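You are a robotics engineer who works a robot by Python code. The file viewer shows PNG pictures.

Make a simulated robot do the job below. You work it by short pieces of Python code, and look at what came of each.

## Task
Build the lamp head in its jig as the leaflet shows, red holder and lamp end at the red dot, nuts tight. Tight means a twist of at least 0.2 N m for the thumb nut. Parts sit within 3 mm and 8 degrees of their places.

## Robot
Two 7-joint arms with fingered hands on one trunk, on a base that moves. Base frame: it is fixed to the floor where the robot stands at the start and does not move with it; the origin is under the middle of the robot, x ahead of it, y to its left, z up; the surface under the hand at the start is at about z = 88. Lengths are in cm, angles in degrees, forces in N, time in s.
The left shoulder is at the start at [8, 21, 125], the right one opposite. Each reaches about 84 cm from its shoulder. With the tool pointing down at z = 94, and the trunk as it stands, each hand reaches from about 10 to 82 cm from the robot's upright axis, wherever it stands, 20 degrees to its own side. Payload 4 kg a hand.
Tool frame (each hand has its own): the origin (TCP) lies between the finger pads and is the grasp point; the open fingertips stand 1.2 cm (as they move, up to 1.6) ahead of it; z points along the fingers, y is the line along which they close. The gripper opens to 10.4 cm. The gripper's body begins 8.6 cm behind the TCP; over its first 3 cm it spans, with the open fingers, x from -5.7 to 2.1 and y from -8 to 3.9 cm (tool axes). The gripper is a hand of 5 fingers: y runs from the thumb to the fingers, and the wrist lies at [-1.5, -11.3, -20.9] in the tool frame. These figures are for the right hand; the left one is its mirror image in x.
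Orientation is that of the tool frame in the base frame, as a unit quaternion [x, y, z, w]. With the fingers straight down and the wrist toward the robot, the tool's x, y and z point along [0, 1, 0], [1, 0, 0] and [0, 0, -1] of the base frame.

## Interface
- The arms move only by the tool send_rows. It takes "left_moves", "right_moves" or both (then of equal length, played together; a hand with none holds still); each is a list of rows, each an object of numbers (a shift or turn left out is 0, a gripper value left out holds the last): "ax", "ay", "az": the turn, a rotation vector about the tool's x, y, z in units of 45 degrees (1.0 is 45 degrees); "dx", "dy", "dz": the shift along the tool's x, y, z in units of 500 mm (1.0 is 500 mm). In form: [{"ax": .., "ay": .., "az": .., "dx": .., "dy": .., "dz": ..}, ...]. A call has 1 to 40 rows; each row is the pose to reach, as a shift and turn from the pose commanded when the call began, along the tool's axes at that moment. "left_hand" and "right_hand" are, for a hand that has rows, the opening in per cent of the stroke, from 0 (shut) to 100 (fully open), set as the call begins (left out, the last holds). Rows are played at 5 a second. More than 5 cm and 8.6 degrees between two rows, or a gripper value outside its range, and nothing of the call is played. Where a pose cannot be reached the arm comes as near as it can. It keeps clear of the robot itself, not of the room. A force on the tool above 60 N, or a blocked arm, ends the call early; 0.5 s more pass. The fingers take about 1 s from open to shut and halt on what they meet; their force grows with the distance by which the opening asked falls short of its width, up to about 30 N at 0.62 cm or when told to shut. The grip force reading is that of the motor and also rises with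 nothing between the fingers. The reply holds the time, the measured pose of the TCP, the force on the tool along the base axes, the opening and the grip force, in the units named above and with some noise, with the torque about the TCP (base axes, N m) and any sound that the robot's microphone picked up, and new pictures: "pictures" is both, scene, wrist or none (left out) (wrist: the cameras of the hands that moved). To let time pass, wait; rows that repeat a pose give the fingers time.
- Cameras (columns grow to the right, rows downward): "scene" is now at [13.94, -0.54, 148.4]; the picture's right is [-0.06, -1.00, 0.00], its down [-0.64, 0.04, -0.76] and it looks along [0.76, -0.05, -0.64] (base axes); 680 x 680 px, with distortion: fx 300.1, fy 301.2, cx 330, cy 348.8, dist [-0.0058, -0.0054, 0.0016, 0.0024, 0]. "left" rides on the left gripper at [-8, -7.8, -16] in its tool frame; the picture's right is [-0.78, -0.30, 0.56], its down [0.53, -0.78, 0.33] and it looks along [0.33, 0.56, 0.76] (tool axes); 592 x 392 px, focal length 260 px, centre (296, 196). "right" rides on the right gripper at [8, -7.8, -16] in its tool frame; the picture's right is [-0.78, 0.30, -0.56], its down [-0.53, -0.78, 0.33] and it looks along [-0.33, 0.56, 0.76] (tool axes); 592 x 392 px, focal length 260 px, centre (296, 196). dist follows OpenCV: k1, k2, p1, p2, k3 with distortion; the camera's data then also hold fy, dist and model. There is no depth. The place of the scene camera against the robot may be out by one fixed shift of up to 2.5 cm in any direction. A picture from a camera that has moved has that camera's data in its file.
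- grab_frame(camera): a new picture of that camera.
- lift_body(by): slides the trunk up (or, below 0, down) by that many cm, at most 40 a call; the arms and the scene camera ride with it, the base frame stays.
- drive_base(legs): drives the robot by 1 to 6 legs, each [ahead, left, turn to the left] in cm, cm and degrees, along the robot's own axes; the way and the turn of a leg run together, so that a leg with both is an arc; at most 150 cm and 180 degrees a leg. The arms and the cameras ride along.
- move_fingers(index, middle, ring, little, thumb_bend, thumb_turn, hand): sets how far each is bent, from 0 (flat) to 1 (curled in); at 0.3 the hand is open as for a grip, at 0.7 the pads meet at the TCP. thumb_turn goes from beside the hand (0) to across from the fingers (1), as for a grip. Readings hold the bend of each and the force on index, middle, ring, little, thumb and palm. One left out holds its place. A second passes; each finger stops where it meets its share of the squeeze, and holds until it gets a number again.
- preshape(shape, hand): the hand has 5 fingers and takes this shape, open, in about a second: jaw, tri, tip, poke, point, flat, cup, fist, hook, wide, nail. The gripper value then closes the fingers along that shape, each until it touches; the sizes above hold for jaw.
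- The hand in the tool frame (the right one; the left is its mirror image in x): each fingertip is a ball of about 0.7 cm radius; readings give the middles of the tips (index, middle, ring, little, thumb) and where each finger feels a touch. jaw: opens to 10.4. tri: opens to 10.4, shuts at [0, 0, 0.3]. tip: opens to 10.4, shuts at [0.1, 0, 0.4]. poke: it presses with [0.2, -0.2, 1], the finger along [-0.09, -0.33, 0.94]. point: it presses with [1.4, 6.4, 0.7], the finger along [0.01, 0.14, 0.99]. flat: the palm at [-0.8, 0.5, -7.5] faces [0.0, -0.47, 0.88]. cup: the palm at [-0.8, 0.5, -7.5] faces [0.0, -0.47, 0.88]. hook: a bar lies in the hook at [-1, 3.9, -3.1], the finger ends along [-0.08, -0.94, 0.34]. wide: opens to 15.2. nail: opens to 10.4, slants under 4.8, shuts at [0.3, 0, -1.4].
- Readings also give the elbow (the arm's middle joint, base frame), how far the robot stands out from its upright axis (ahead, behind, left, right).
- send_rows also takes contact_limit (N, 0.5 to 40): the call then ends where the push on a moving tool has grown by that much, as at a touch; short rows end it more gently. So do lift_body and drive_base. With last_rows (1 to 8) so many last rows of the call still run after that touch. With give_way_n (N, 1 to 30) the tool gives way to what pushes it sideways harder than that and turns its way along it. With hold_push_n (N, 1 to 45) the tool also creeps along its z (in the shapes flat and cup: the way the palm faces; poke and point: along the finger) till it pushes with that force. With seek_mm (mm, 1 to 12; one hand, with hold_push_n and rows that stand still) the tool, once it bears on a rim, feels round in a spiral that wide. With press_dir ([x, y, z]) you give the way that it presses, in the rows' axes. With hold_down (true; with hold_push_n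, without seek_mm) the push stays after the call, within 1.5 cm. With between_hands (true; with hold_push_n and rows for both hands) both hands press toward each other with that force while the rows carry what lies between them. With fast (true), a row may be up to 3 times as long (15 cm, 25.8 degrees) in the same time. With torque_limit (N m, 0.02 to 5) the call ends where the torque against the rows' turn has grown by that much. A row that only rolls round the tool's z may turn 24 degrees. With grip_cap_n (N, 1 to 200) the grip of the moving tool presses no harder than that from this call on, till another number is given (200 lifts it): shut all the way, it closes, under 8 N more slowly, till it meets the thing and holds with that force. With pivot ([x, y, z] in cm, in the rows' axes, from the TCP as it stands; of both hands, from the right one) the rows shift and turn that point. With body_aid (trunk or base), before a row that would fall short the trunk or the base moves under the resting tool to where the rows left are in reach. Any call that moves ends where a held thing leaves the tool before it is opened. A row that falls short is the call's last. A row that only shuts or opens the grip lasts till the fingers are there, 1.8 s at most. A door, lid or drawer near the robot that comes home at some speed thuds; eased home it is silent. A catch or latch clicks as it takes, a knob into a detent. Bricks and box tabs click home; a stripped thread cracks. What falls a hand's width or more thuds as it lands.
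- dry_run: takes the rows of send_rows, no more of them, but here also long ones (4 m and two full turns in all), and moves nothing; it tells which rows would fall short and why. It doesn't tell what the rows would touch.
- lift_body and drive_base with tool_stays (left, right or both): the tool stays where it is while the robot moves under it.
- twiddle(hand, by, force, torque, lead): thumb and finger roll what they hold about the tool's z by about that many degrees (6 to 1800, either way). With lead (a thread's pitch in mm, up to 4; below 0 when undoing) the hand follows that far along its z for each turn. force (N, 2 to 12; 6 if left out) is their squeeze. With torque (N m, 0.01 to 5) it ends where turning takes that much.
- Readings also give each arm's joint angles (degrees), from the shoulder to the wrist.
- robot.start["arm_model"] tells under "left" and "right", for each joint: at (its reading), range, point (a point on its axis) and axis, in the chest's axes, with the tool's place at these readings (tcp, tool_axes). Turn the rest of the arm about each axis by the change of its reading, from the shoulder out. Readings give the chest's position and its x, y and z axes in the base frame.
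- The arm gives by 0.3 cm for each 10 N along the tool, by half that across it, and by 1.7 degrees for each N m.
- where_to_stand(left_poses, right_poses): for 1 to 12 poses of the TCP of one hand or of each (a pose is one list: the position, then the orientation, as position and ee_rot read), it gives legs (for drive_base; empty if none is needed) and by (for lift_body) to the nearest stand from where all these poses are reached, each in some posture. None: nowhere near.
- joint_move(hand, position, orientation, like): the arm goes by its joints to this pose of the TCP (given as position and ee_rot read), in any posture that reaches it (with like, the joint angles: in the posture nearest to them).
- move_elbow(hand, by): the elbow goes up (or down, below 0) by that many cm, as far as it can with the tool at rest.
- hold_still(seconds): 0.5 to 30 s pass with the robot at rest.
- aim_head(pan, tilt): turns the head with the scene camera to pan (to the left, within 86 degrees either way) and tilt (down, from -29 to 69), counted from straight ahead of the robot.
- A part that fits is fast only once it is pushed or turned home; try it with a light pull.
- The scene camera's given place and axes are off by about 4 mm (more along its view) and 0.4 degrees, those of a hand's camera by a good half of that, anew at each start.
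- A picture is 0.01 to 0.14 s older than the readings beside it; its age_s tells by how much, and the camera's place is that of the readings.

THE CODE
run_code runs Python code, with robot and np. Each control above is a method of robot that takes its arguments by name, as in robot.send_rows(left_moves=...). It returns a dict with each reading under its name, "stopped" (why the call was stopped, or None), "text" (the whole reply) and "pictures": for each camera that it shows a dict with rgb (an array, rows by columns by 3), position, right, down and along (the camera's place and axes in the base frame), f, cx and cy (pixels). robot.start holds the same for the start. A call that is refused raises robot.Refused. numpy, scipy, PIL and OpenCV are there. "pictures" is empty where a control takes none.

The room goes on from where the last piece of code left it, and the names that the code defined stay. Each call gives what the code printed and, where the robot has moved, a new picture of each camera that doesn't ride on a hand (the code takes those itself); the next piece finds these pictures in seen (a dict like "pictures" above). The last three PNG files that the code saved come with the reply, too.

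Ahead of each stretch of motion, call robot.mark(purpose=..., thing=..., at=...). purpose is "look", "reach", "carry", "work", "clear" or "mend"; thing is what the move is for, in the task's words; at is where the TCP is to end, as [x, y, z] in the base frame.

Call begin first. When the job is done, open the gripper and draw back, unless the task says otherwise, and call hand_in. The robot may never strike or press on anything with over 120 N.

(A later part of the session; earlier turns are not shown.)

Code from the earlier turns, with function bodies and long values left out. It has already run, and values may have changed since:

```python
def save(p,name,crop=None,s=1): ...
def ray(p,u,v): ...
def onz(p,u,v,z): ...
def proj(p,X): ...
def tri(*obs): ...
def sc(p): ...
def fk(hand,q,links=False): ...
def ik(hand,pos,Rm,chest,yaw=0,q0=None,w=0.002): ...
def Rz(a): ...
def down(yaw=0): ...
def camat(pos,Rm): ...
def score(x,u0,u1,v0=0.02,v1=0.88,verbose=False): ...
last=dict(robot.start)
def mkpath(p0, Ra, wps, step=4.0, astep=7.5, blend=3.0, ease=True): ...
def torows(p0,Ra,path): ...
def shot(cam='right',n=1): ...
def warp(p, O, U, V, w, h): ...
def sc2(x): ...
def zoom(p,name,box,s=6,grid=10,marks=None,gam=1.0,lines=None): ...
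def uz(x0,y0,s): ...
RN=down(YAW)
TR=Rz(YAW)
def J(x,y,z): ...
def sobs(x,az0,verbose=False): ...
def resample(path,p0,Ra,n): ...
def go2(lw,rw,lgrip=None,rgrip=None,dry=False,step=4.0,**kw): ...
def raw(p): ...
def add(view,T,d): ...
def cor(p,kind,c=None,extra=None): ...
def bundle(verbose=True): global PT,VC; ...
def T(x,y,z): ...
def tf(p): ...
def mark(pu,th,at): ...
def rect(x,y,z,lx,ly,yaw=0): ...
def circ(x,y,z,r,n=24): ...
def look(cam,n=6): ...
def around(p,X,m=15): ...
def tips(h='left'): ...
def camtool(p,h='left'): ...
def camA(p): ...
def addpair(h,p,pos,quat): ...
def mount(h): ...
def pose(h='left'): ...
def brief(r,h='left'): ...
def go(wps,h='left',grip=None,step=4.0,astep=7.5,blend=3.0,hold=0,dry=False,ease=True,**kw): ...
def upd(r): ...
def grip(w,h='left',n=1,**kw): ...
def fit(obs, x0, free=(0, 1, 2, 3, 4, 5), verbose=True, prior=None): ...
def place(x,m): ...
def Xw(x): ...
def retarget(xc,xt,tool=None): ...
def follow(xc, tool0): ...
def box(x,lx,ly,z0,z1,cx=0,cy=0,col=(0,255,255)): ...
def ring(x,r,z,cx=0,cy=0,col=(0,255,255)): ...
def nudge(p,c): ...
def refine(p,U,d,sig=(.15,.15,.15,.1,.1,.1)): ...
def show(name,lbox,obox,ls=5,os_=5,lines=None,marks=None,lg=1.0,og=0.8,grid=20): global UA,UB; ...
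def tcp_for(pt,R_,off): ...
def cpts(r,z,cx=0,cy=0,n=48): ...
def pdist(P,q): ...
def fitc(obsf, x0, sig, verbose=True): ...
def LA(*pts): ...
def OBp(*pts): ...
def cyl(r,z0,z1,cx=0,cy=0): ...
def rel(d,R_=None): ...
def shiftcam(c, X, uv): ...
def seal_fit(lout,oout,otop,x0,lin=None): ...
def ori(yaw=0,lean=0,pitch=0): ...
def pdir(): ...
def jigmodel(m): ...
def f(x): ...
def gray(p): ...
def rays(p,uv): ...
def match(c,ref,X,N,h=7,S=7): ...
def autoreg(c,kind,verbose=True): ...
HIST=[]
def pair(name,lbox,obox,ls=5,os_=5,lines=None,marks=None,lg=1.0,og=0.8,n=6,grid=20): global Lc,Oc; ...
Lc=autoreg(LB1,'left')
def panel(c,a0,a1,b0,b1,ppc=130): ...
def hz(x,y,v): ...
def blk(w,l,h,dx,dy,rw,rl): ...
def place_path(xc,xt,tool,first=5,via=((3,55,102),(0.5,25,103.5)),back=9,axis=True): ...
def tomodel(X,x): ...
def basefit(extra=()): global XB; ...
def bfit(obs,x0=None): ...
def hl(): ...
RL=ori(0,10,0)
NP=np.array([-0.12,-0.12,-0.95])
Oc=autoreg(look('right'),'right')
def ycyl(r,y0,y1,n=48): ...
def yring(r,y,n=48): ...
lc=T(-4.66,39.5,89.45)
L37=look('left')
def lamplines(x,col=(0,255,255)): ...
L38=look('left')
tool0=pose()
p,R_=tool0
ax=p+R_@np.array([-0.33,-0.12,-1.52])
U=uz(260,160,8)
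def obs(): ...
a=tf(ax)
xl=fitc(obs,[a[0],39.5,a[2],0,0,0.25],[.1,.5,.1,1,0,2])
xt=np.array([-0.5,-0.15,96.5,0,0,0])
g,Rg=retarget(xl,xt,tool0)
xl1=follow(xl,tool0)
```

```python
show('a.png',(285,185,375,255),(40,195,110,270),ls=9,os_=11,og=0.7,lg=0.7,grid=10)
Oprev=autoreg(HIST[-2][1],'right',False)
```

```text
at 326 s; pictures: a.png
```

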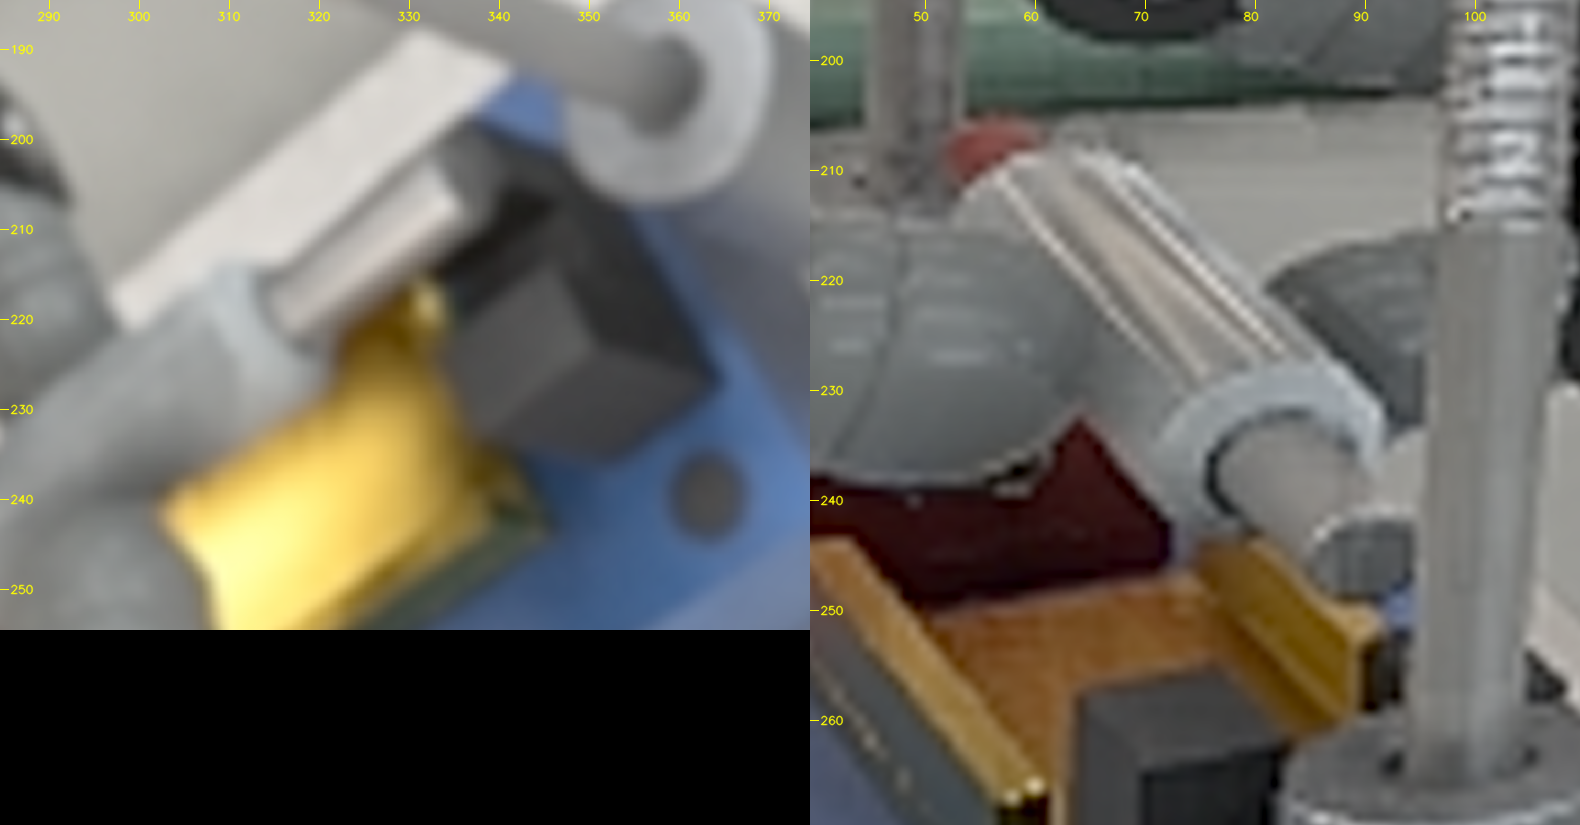

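```python
def obs(rt,lt,rp,lp):
    return [(Oc,yring(rt,-lt),[UB(*q) for q in[(1160,440),(1200,390),(1290,360),(1350,378),(1384,420)]],'c'),
      (Oc,yring(rp,-lp),[UB(*q) for q in[(1305,560),(1325,525),(1380,510),(1345,600),(1385,595)]],'c'),
      (Oc,yring(rp,-lt),[UB(*q) for q in[(1205,475),(1235,425),(1290,410)]],'c'),
      (Oc,ycyl(rt,-lt,lt),[UB(*q) for q in[(1130,162),(1230,255),(1330,355),(1085,420),(1160,510),(1060,150),(965,190)]],'h'),
      (Oc,ycyl(rp,-lp,lp),[UB(*q) for q in[(945,150),(965,125),(1000,116),(1040,130)]],'h'),
      (Lc,ycyl(rp,-lp,lp),[UA(*q) for q in[(280,270),(400,175),(330,330),(440,245),(440,150),(490,205)]],'h'),
      (Lc,ycyl(rt,-lt,lt),[UA(*q) for q in[(130,335),(215,268),(250,262),(170,490),(300,410),(335,360)]],'h')]
xf=fitc(obs,np.r_[xl1,.62,2.5,.29,4.15],[.5,.5,.5,3,0,3,.1,.2,.1,.3])
print(tf(place(xf[:6],[[0,3.4,0]])[0]),tf(place(xf[:6],[[0,-3.4,0]])[0]))
# notches from the observer picture taken with the hand away
Ob=autoreg(look('right'),'right',False)
c=HIST[-2][1]
U=uz(0,160,6)
for nm,q in dict(rl=(308,415),rr=(383,405),rbl=(307,468),rbr=(381,459),bl=(425,632),br=(498,620)).items():
    o,d=ray(Oprev,*U(*q));
    y=(3.4-0.56-0.15) if nm[0]=='r' else (-3.4-0.56-0.15)
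    a=tf(o);b=tf(o+d)-a;print(nm,a+b*(y-a[1])/b[1])
```

```text
fit [-0.49 -0.17 96.46 -0.53 -0.13 -1.76  0.59  2.4   0.29  4.17] 
 sd [0.03 0.13 0.05 0.63 0.   0.43 0.01 0.1  0.01 0.14] 
 res [[-0.4, 0.0, 0.4, 0.2, 0.3], [-0.1, 0.3, 0.1, -0.1, 0.2], [0.8, -0.1, 0.1], [0.1, -0.1, -0.1, -0.2, -0.2, 0.4, -0.1], [0.0, -0.1, -0.1, -0.3], [0.2, 0.0, 0.3, 0.6, 0.2, -0.2], [0.4, 0.4, 0.6, 1.2, -0.1, -0.3]]
[-0.39  3.23 96.43] [-0.59 -3.57 96.49]
rl [-0.97  2.69 95.17]
rr [-0.2   2.69 95.2 ]
rbl [-0.96  2.69 94.41]
rbr [-0.2   2.69 94.41]
bl [-1.52 -4.11 95.22]
br [-0.89 -4.11 95.19]
at 326 s; pictures: none, as the robot has not moved
```

```python
tool1=pose()
g1,R1=retarget(xf[:6],[-0.54,-0.15,95.75,0,-0.13,0.72],tool1)
g2,R2=retarget(xf[:6],[-0.54,-0.15,95.05,0,-0.13,0.72],tool1)
mark('carry','lamp',g2)
go([(g1,R1),(g2,R2)],step=0.25,astep=1.2,blend=0.2,ease=False,contact_limit=2)
xl2=follow(xf[:6],tool1);print(xl2, last.get('left_touch'))
pair('a.png',(265,175,375,275),(20,195,120,290),ls=7,os_=8,og=0.7,lg=0.7,grid=10,lines=lambda:lamplines(xl2))
```

```text
t 327.8 stop stopped in row 6 (left hand): the force on the tool changed by as much as was asked; the commanded pose now lies on the row's line, as far along as the tool got | tf [-0.37  0.34 93.73] rv [10.39  0.08  2.13] F [-0.5, 0.4, 0.2] T [0.03, 0.02, 0.01] w 0.62 gf 6.2 ff [5.6, 0.0, 0.1, 0.0, 5.4, 0.0]
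   > stopped in row 6 (left hand): the force on the tool changed by as much as was asked; the commanded pose now lies on the row's line, as far along as the tool got
[-0.58 -0.01 95.19 -0.13 -0.14  0.89] [[-0.45, 0.41, -1.35], None, None, None, [-0.29, -0.7, -1.5]]
left reg n 18 [ 0.06 -0.05  0.19  0.05 -0.06  0.1 ] med err 0.09 max 0.7
right reg n 32 [-0.17  0.18  0.02 -0.13 -0.16  0.09] med err 0.1 max 0.3
at 328 s; pictures: scene, a.png
```

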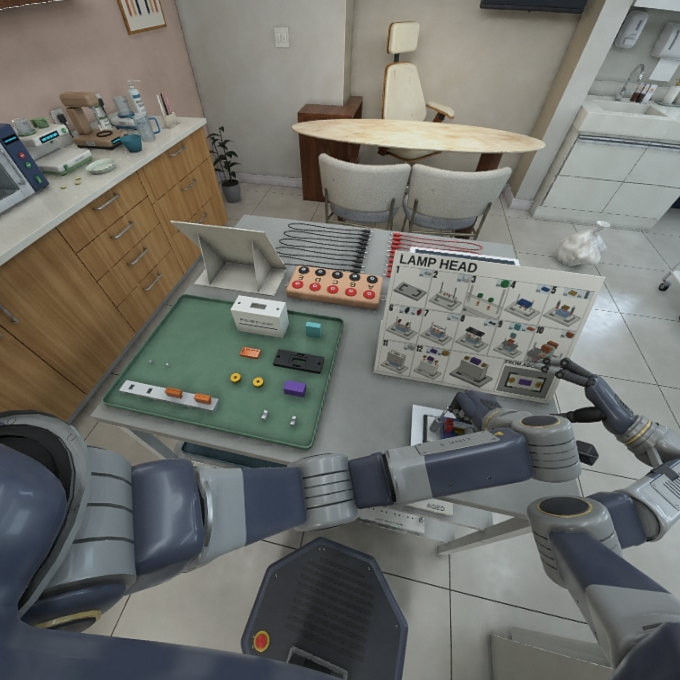

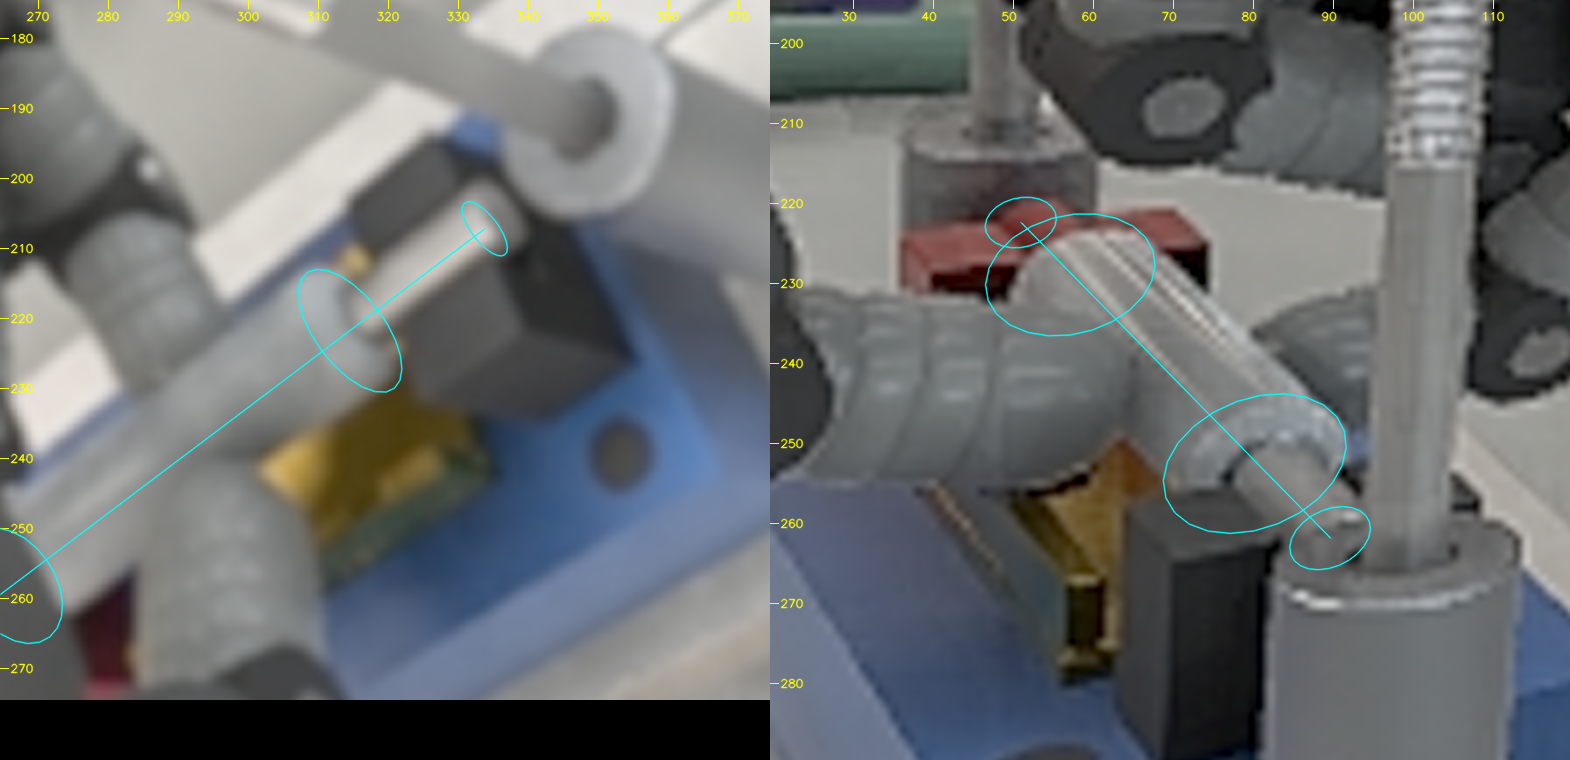

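```python
go([rel([0.03,0,-0.28])],step=0.15,ease=False,contact_limit=4)
xl2=follow(xf[:6],tool1);print(xl2, last.get('left_touch'))
pair('a.png',(265,175,375,275),(20,195,120,290),ls=7,os_=8,og=0.7,lg=0.7,grid=10,lines=lambda:lamplines(xl2))
```

```text
t 329.0 stop stopped in row 2 (left hand): the force on the tool changed by as much as was asked; the commanded pose now lies on the row's line, as far along as the tool got | tf [-0.38  0.32 93.72] rv [10.36  0.07  2.14] F [0.1, 0.1, 0.6] T [-0.03, -0.01, 0.02] w 0.63 gf 5.7 ff [6.3, 0.1, 0.0, 0.0, 5.6, 0.0]
   > stopped in row 2 (left hand): the force on the tool changed by as much as was asked; the commanded pose now lies on the row's line, as far along as the tool got
[-0.58 -0.04 95.18 -0.16 -0.16  0.9 ] [[-0.39, 0.51, -1.34], None, None, None, [-0.3, -0.69, -1.43]]
left reg n 18 [ 0.07 -0.03  0.18  0.04 -0.06  0.1 ] med err 0.1 max 0.8
right reg n 32 [-0.18  0.18  0.03 -0.13 -0.16  0.08] med err 0.1 max 0.3
at 329 s; pictures: scene, a.png
```

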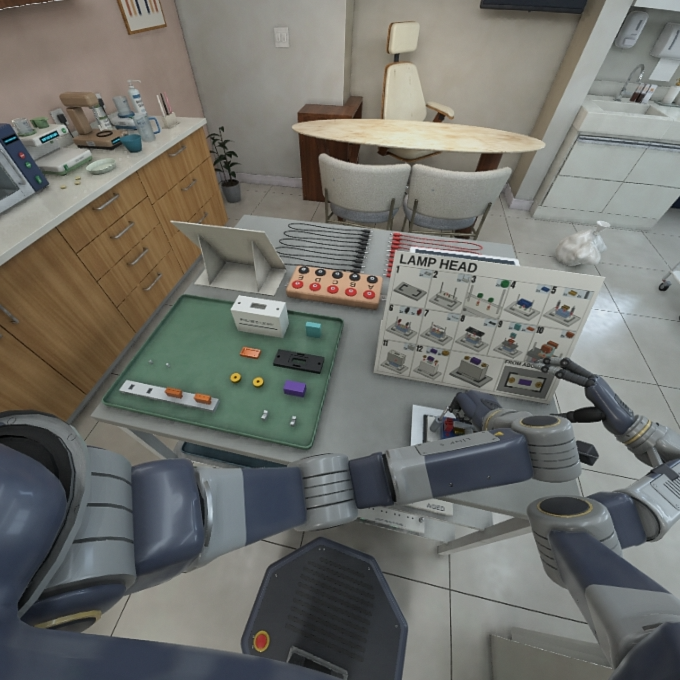

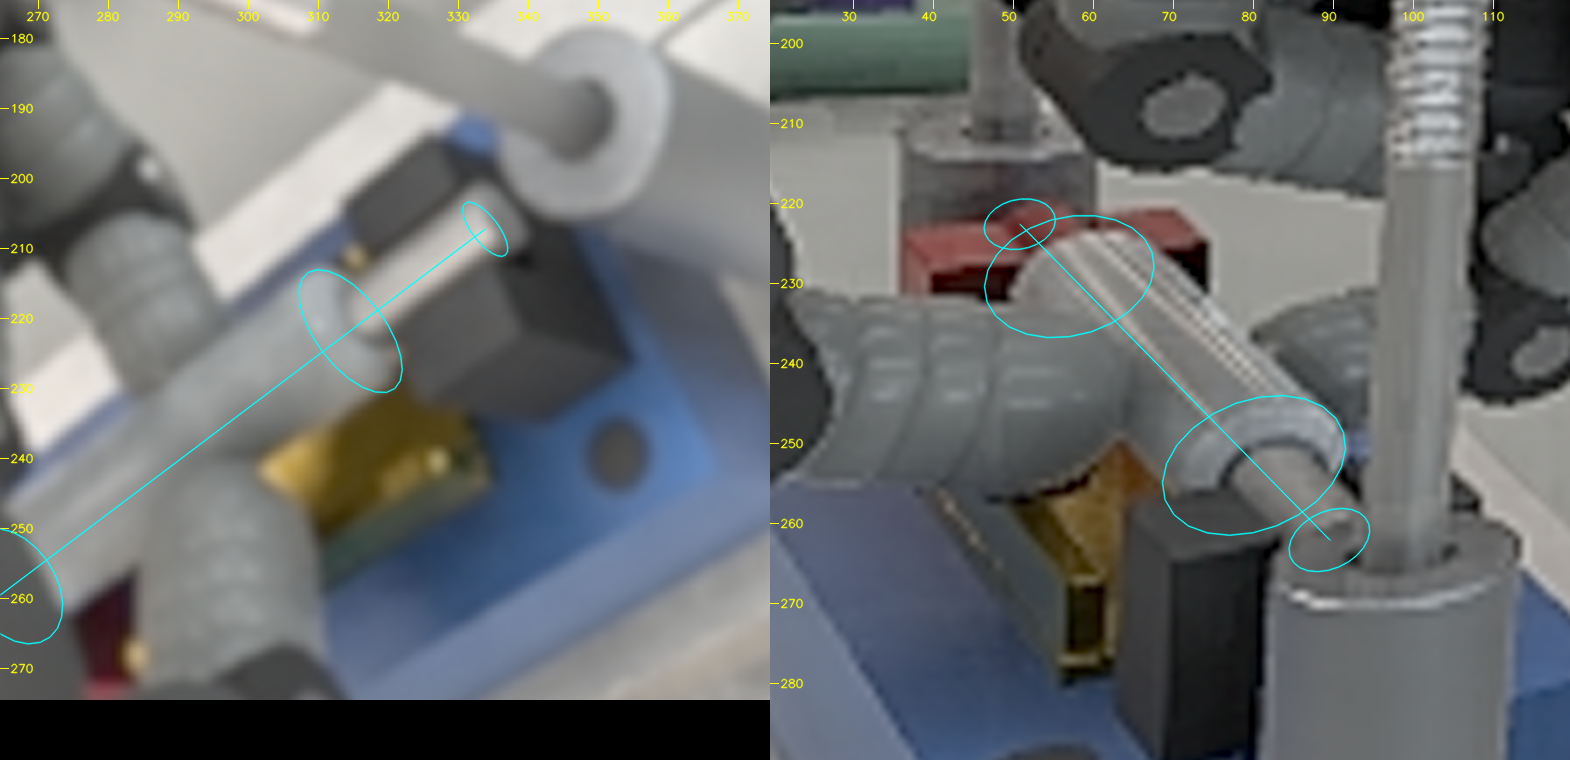

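```python
p,R_=pose();mark('clear','lamp',p+[0,0,10])
grip(1.9,n=2)
pair('a.png',(265,175,375,275),(20,195,120,290),ls=7,os_=8,og=0.7,lg=0.7,grid=10,lines=lambda:lamplines(np.array([-0.54,-0.15,94.7,0,0,0.7])))
```

```text
t 330.5 stop None | tf [-0.28  0.3  93.68] rv [10.35  0.13  2.03] F [0.3, -0.2, 0.0] T [-0.02, 0.02, 0.02] w 2.0 gf 0.0 ff [0.0, 0.0, 0.1, 0.1, 0.5, 0.0]
   tips [[-0.2, 1.65, -1.31], [0.93, -0.43, -4.83], [2.47, -0.73, -5.59], [3.61, -0.76, -6.23], [-0.28, -1.74, -1.49]] 
   touch [None, None, None, None, [-0.82, -1.33, -0.79]]
left reg n 17 [-0.06 -0.01  0.17  0.04  0.07  0.09] med err 0.1 max 0.9
right reg n 32 [-0.18  0.17  0.02 -0.13 -0.16  0.08] med err 0.09 max 0.3
at 330 s; pictures: scene, a.png
```

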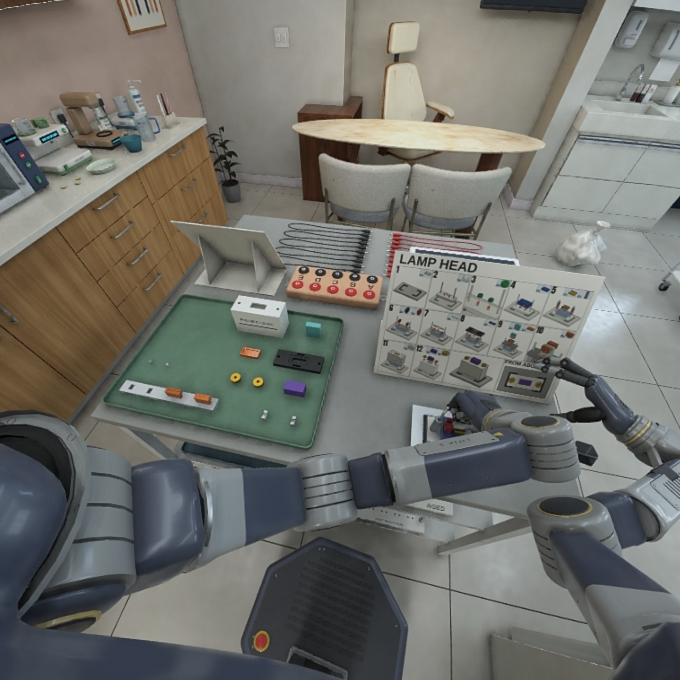

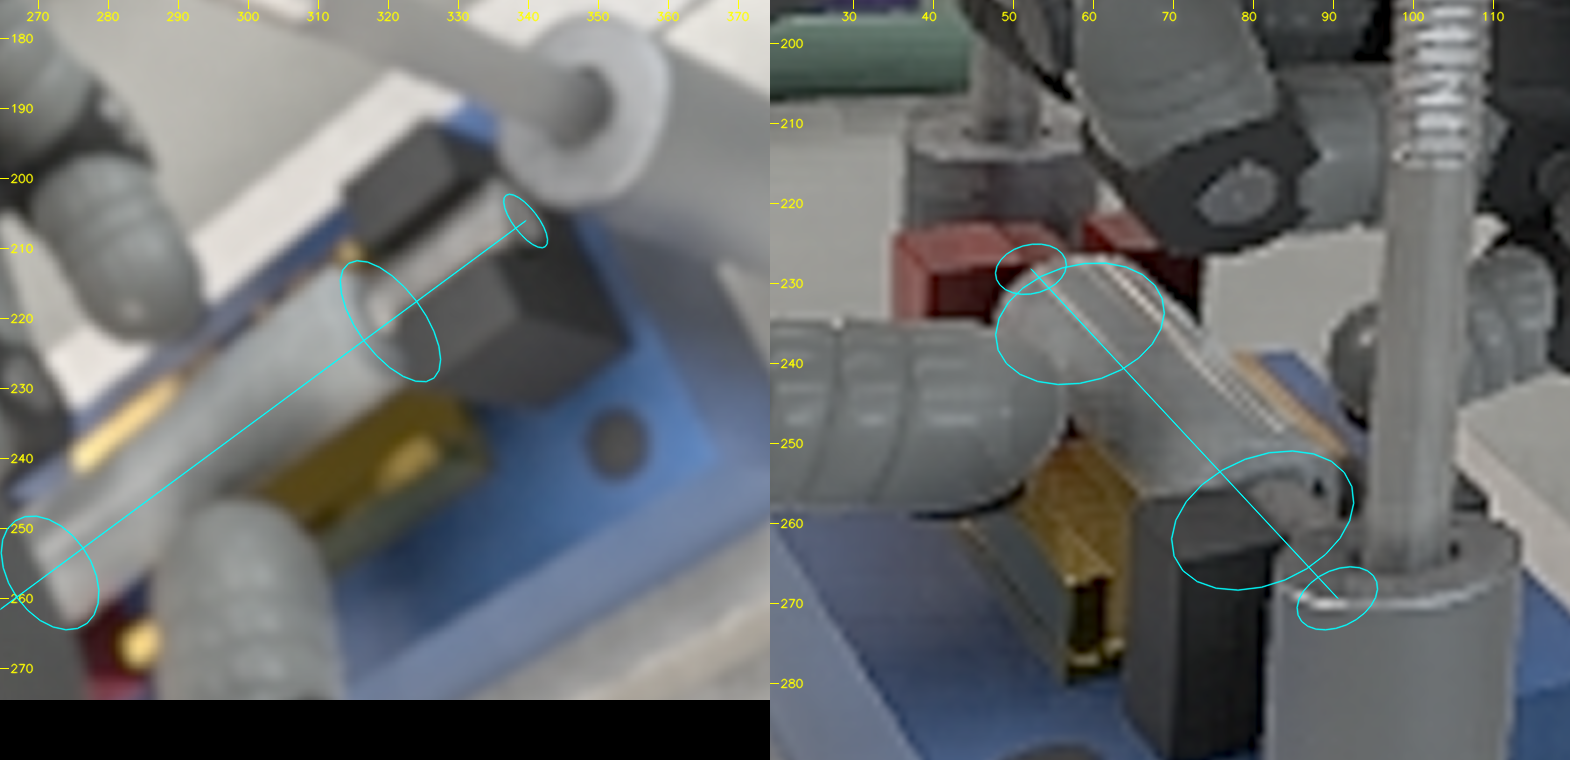

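```python
p,R_=pose()
mark('clear','lamp',p+[0,0,9])
go([(p+[0,0,1.5],R_),(p+TR@[0,-0.3,8.0],R_),(T(0,6,103.0),R_)],step=3.0,blend=1.5)
g=T(11.88,38.8,89.72)
mark('reach','black plate',g)
go([(T(2,30,102.5),RN),(g+[0,0,5.0],RN)],blend=5)
r=upd(robot.preshape(shape='jaw',hand='left'));brief(r)
L39=look('left')
zoom(L39,'a.png',(200,130,440,340),5,20,lines=[rect(11.88,39.3,89.7,4.7,12.5)],marks=[T(11.87,44.8,89.7),T(11.9,33.8,89.7)],gam=0.6)
Oc=autoreg(look('right'),'right');zoom(Oc,'b.png',(0,160,170,340),6,20,lines=lamplines(np.array([-0.54,-0.15,94.7,0,0,0.7])),gam=0.8)
```

```text
t 332.1 stop None | tf [ -0.1    6.09 102.98] rv [10.3   0.22  2.03] F [1.1, 0.4, 0.2] T [0.03, 0.01, 0.04] w 1.97 gf 0.1 ff [0.1, 0.0, 0.1, 0.1, 0.0, 0.0]
t 334.9 stop None | tf [11.89 38.57 94.77] rv [ 0.25 -0.15  0.14] F [-0.2, 0.9, 0.9] T [0.03, 0.0, 0.02] w 1.97 gf 0.1 ff [0.1, 0.0, 0.1, 0.0, 0.0, 0.0]
t 335.8 stop None | tf [11.96 38.64 94.83] rv [ 0.35 -0.21  0.1 ] F [0.3, 0.5, -0.5] T [0.0, -0.01, -0.04] w 9.3 gf 0.0 ff [0.0, 0.1, 0.0, 0.0, 0.0, 0.1]
right reg n 32 [-0.11  0.2  -0.02  0.   -0.04  0.04] med err 0.08 max 0.4
at 336 s; pictures: scene, a.png, b.png
```

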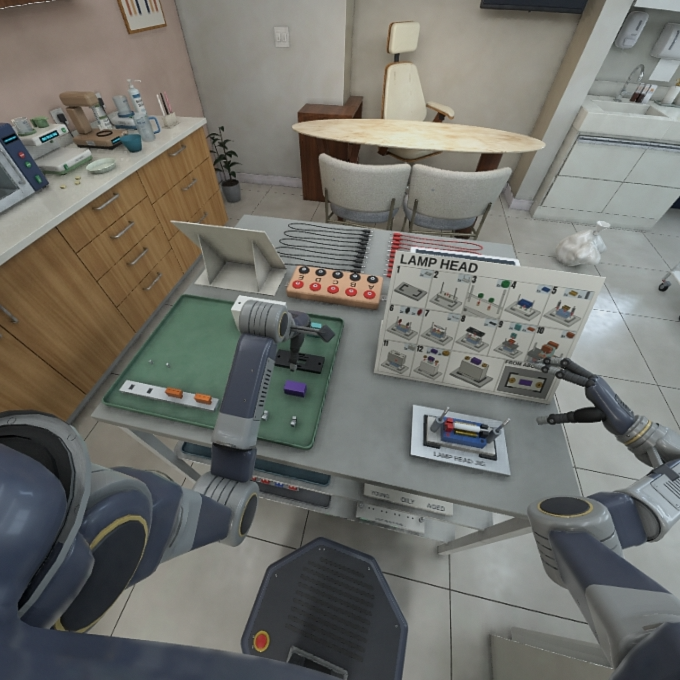

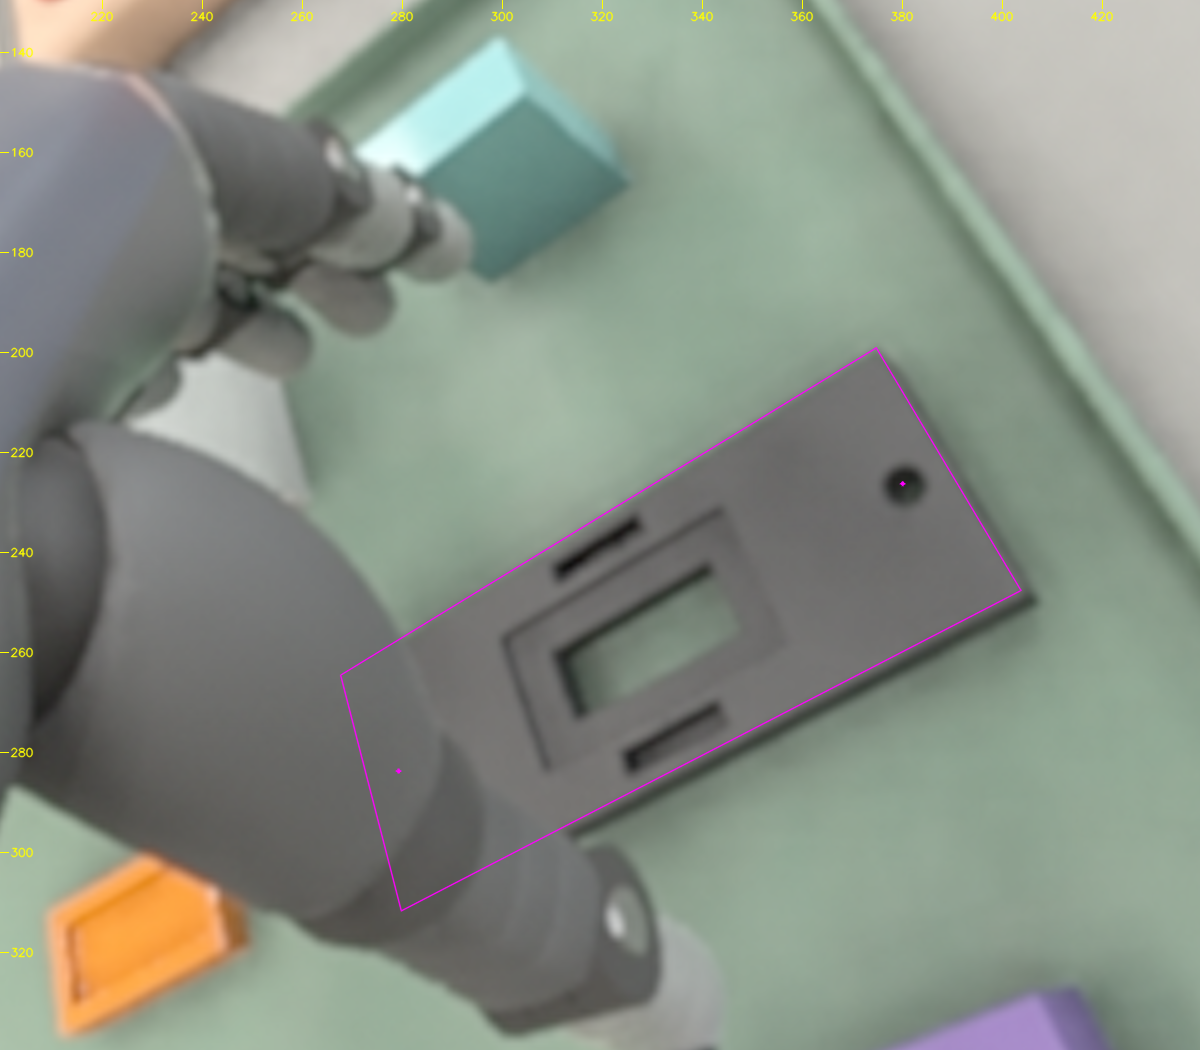

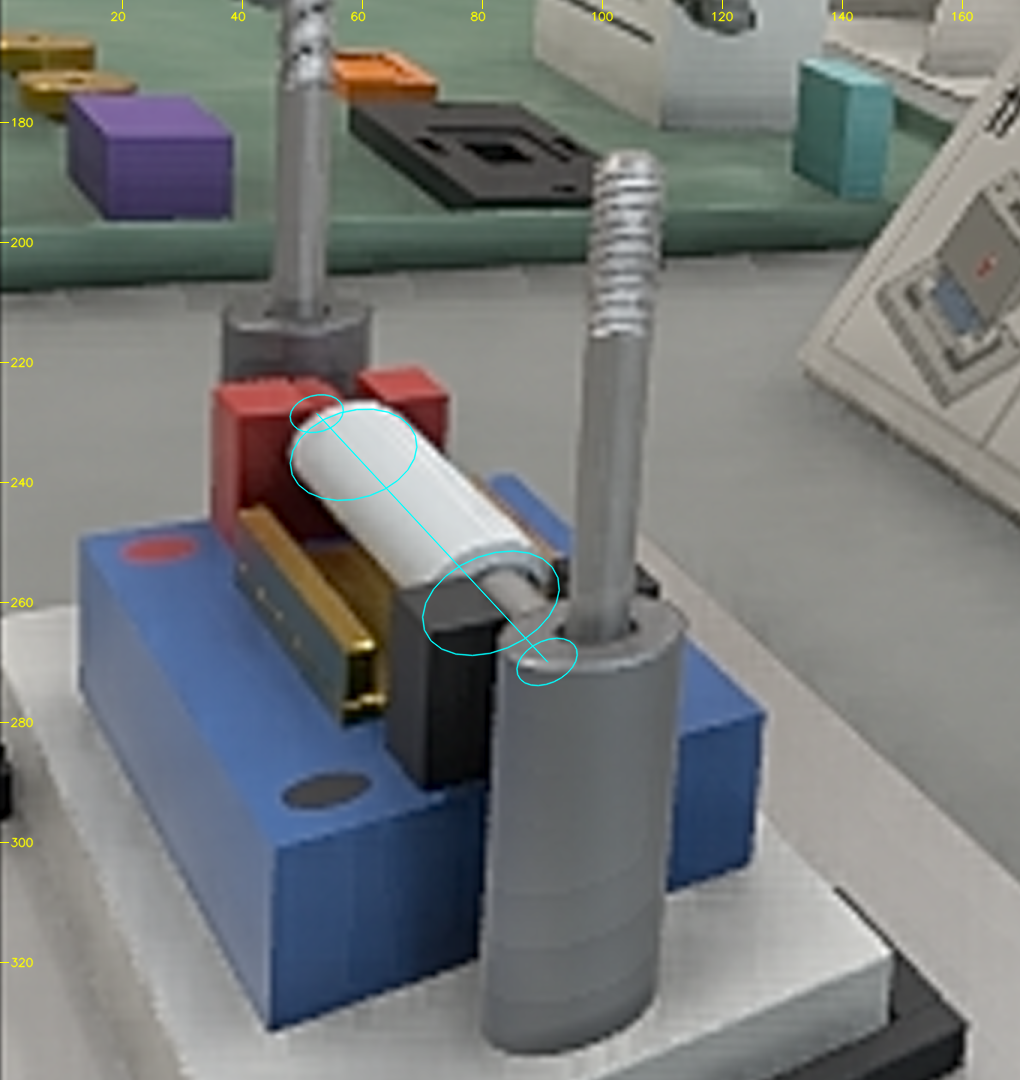

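```python
zoom(L39,'a.png',(290,190,415,305),10,10,gam=0.6)
zoom(L39,'b.png',(200,125,335,345),5,10,gam=0.8)
```

```text
at 336 s; pictures: a.png, b.png
```

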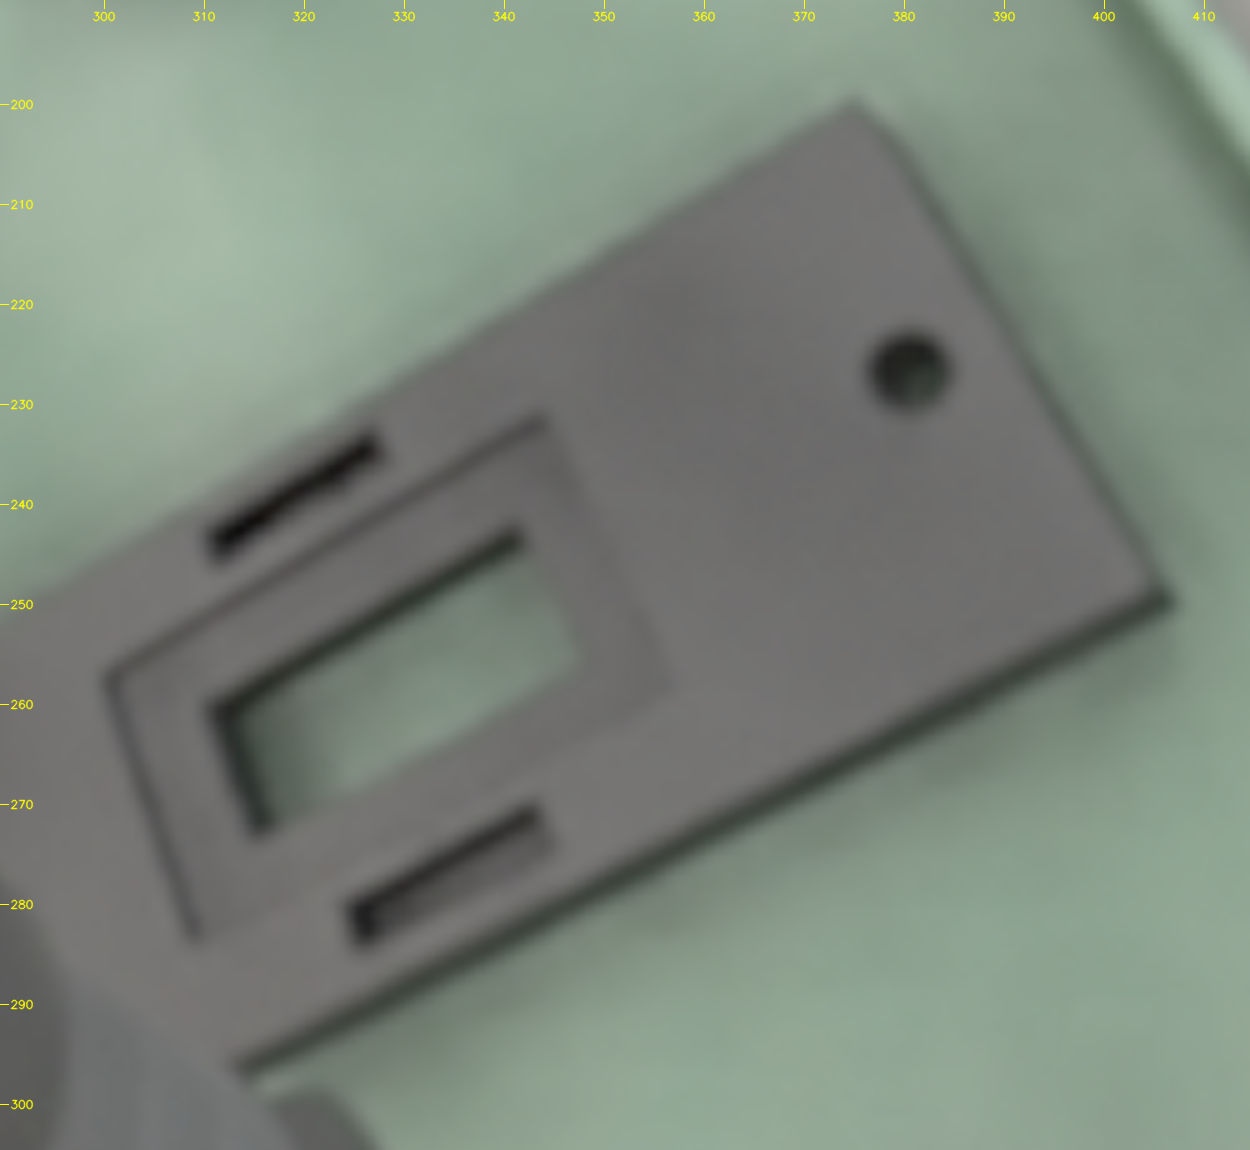

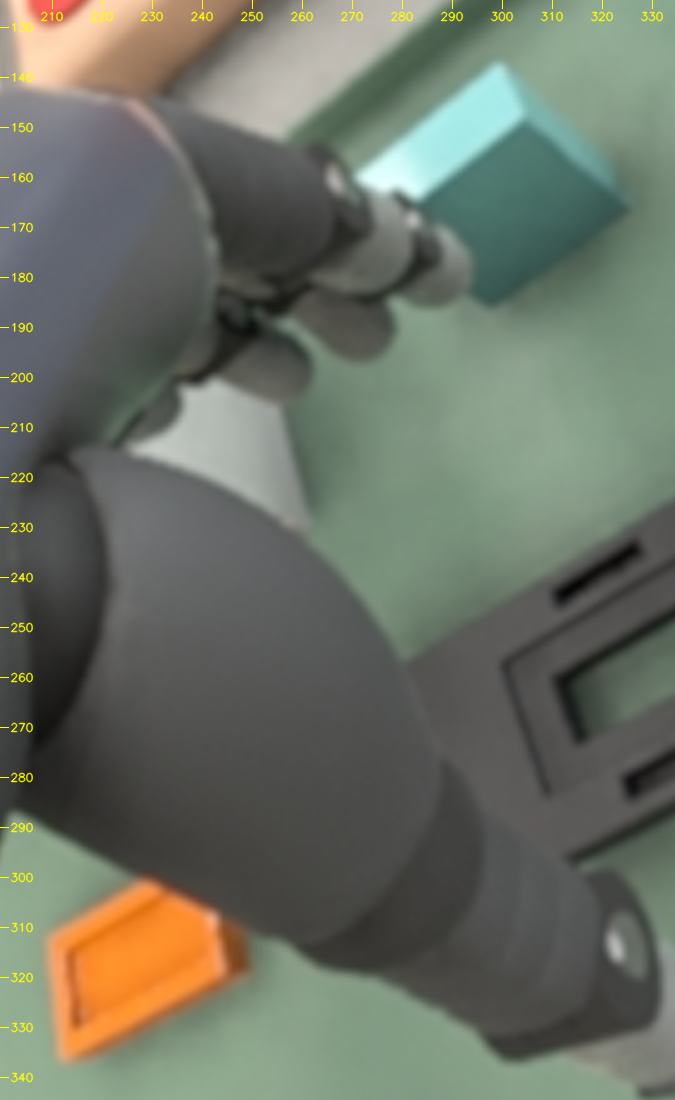

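```python
U=uz(290,190,10);UO=uz(0,160,6)
def obs(w,l,t,rh,rw,rl,sx0,sx1,sl):
    o=[(L39,[[w,-l,0],[-w,-l,0],[-w,-l,-t]],[U(855,97),U(1152,580),U(1180,605)],'p'),
       (L39,[[w,-l,0],[w,l,0]],[U(500,320),U(60,590)],'c'),
       (L39,[[-w,-l,0],[-w,l,0]],[U(700,815),U(260,1047)],'c'),
       (L39,[[-w,-l,-t],[-w,l,-t]],[U(720,842),U(280,1068)],'c'),
       (L39,cpts(rh,0,0,-5.5),[U(*q) for q in[(866,372),(910,329),(951,370),(908,413)]],'c'),
       (L39,[[rw,-rl,0],[rw,rl,0],[-rw,rl,0],[-rw,-rl,0]],[U(543,410),U(100,677),U(190,945),U(678,688)],'p'),
       (L39,[[sx1,-sl,0],[sx1,sl,0],[sx0,sl,0],[sx0,-sl,0],[-sx0,-sl,0],[-sx0,sl,0],[-sx1,sl,0],[-sx1,-sl,0]],[U(*q) for q in[(374,428),(203,535),(217,567),(391,459),(536,800),(343,907),(360,951),(559,846)]],'p'),
       (Oc,[[-w,l,0],[w,l,0],[-w,-l,0]],[UO(349,104),UO(521,103),UO(450,196)],'p')]
    return o
for zt in(89.4,89.55,89.7):
    xp=fitc(obs,[11.88,39.3,zt,0,0,0,2.35,6.25,zt-88.5,.36,1.25,2.3,1.55,2,1.0],[1,1,0,0,0,3,.3,.5,0,.2,.3,.3,.3,.3,.3])
```

```text
fit [11.94 39.36 89.4   0.    0.    0.15  2.4   6.32  0.9   0.35  1.36  2.57  1.68  2.07  1.02] 
 sd [0.01 0.01 0.   0.   0.   0.14 0.01 0.02 0.   0.02 0.02 0.02 0.02 0.02 0.01] 
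 res [[0.2, -0.2, -0.1, 0.3, -0.2, -0.1], [-0.5, -0.5], [0.2, -0.1], [-0.2, -0.2], [-0.2, 0.3, 0.1, -0.3], [0.3, 0.0, 0.0, -0.2, 0.3, 0.2, -0.1, -0.3], [0.3, -0.1, -0.0, -0.2, -0.1, 0.2, 0.1, 0.4, 0.3, 0.3, 0.1, 0.0, 0.0, -0.1, -0.2, 0.0], [-0.5, 0.4, -0.5, 1.1, 4.4, 1.4]]
fit [11.89 39.31 89.55  0.    0.    0.17  2.37  6.27  1.05  0.35  1.35  2.55  1.67  2.06  1.02] 
 sd [0.01 0.01 0.   0.   0.   0.12 0.01 0.02 0.   0.02 0.02 0.02 0.02 0.02 0.01] 
 res [[0.1, -0.0, -0.4, 0.2, 0.0, 0.0], [-0.4, -0.4], [-0.0, -0.3], [0.0, 0.0], [0.1, 0.1, -0.2, -0.0], [0.2, 0.0, -0.0, -0.2, 0.2, 0.2, -0.2, -0.3], [0.2, -0.0, -0.1, -0.2, -0.1, 0.2, 0.0, 0.5, 0.2, 0.3, 0.0, 0.0, -0.1, -0.1, -0.3, 0.0], [-0.5, -0.2, -0.8, 0.5, 4.3, 0.6]]
fit [11.83 39.25 89.7   0.    0.    0.15  2.33  6.22  1.2   0.35  1.34  2.54  1.66  2.04  1.01] 
 sd [0.01 0.01 0.   0.   0.   0.13 0.01 0.02 0.   0.02 0.02 0.02 0.02 0.02 0.01] 
 res [[0.1, 0.1, -0.6, 0.0, 0.3, 0.2], [-0.3, -0.3], [-0.3, -0.5], [0.3, 0.3], [0.5, -0.1, -0.6, 0.2], [0.2, 0.0, -0.1, -0.2, 0.2, 0.2, -0.3, -0.3], [0.1, -0.1, -0.1, -0.2, -0.2, 0.2, -0.0, 0.4, 0.1, 0.3, -0.0, 0.0, -0.1, -0.1, -0.3, 0.0], [-0.4, -0.8, -1.0, -0.1, 4.2, -0.1]]
at 336 s; pictures: none, as the robot has not moved
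```

```python
xp=np.array([11.89,39.31,89.55,0,0,0.17]);PL=dict(w=2.37,l=6.27,t=1.05,rh=.35,rw=1.35,rl=2.55,sx0=1.67,sx1=2.06,sl=1.02)
def pllines(x,col=(0,255,255)):
    L=box(x,4.74,12.54,-1.05,0,col=col)+ring(x,.35,0,0,5.5,col)+ring(x,.35,0,0,-5.5,col)
    for lx,ly,cx in[(2.7,5.1,0),(.39,2.04,1.865),(.39,2.04,-1.865)]:L+=box(x,lx,ly,0,0,cx,0,col)[:1]
    return L
g=T(11.89,38.85,89.62);Rg=ori(0.17)
mark('reach','black plate',g)
go([(g+[0,0,1.5],Rg),(g,Rg)],grip=5.6,step=0.9,contact_limit=3)
print(last['left_fingertips'],last.get('left_touch'));print([tf(t) for t in tips()])
L40=look('left')
zoom(L40,'a.png',(230,130,420,320),6,10,lines=pllines(xp),marks=tips(),gam=0.6)
```

```text
t 339.1 stop None | tf [11.9  38.83 89.8 ] rv [-0.16  0.25  0.09] F [0.0, 0.2, -0.1] T [-0.04, 0.04, 0.02] w 5.58 gf 0.0 ff [0.0, 0.0, 0.0, 0.1, 0.0, 0.0]
[[-0.6, 3.46, 0.45], [1.06, 3.46, 0.43], [2.82, 3.65, 0.07], [4.3, 3.67, -1.27], [-0.07, -3.63, 0.3]] None
[array([15.36, 38.24, 89.33]), array([15.36, 39.9 , 89.35]), array([15.55, 41.66, 89.7 ]), array([15.57, 43.14, 91.04]), array([ 8.27, 38.76, 89.51])]
at 339 s; pictures: scene, a.png
```

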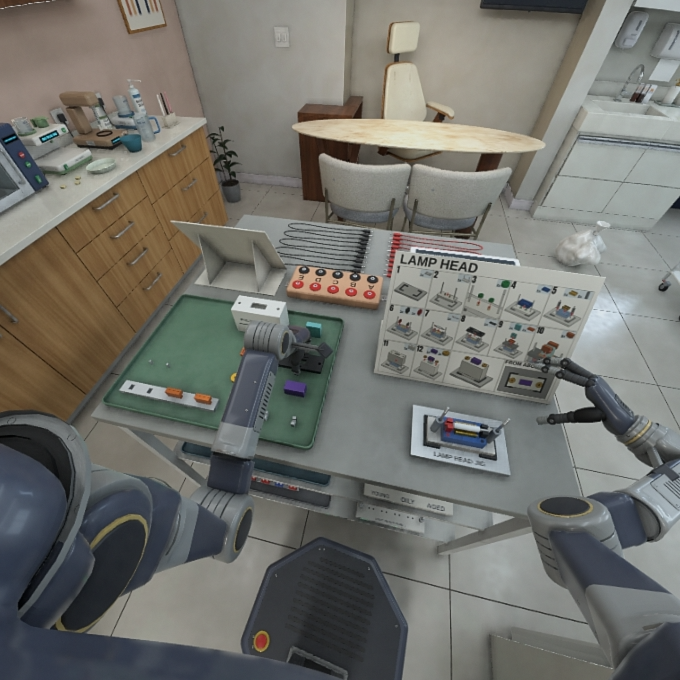

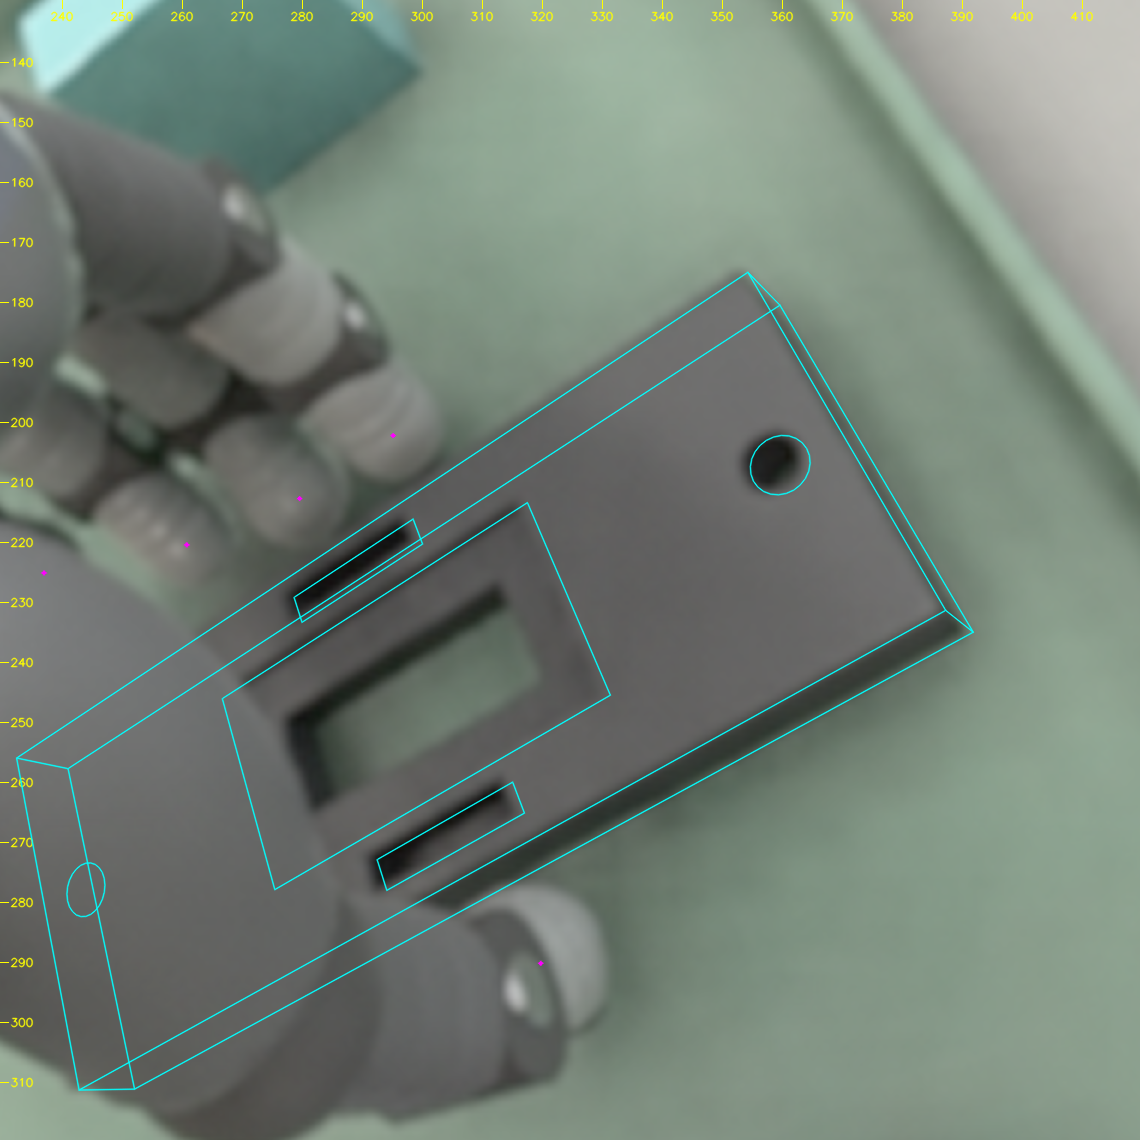

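```python
Rg=ori(0.17,-1.0,-1.6)
go([rel([0.06,0,-0.22],Rg)],step=0.15,ease=False,contact_limit=3)
print([tf(t) for t in tips()])
grip(2.4,n=3,grip_cap_n=14);print([tf(t) for t in tips()])
L41=look('left')
zoom(L41,'a.png',(230,130,420,320),6,10,lines=pllines(xp),marks=tips(),gam=0.6)
```

```text
t 340.4 stop stopped in row 2 (left hand): the force on the tool changed by as much as was asked; the commanded pose now lies on the row's line, as far along as the tool got | tf [11.98 38.82 89.72] rv [-0.71 -0.99  0.12] F [0.1, -0.3, 1.2] T [0.01, 0.02, 0.02] w 5.6 gf 0.1 ff [0.0, 0.0, 0.0, 0.0, 0.6, 0.0]
   > stopped in row 2 (left hand): the force on the tool changed by as much as was asked; the commanded pose now lies on the row's line, as far along as the tool got
[array([15.44, 38.23, 89.34]), array([15.44, 39.89, 89.34]), array([15.62, 41.65, 89.68]), array([15.61, 43.15, 91.  ]), array([ 8.35, 38.74, 89.36])]
t 341.6 stop None | tf [11.9  38.76 89.57] rv [-0.71 -0.9   0.14] F [0.2, -0.5, 1.1] T [0.0, 0.07, 0.01] w 4.12 gf 14.0 ff [7.2, 4.0, 2.0, 0.0, 14.7, 0.1]
   tips [[-0.62, 2.79, 0.45], [1.13, 2.79, 0.32], [2.82, 2.71, 0.01], [4.2, 2.32, -1.17], [-0.1, -3.03, 0.27]] 
   touch [[-0.67, 2.25, 0.4], [1.07, 2.27, 0.36], [2.71, 2.14, -0.01], None, [-0.02, -2.65, 0.43]]
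[array([14.7 , 38.14, 89.17]), array([14.69, 39.89, 89.28]), array([14.6 , 41.59, 89.57]), array([14.19, 42.98, 90.72]), array([ 8.87, 38.65, 89.25])]
at 342 s; pictures: scene, a.png
```

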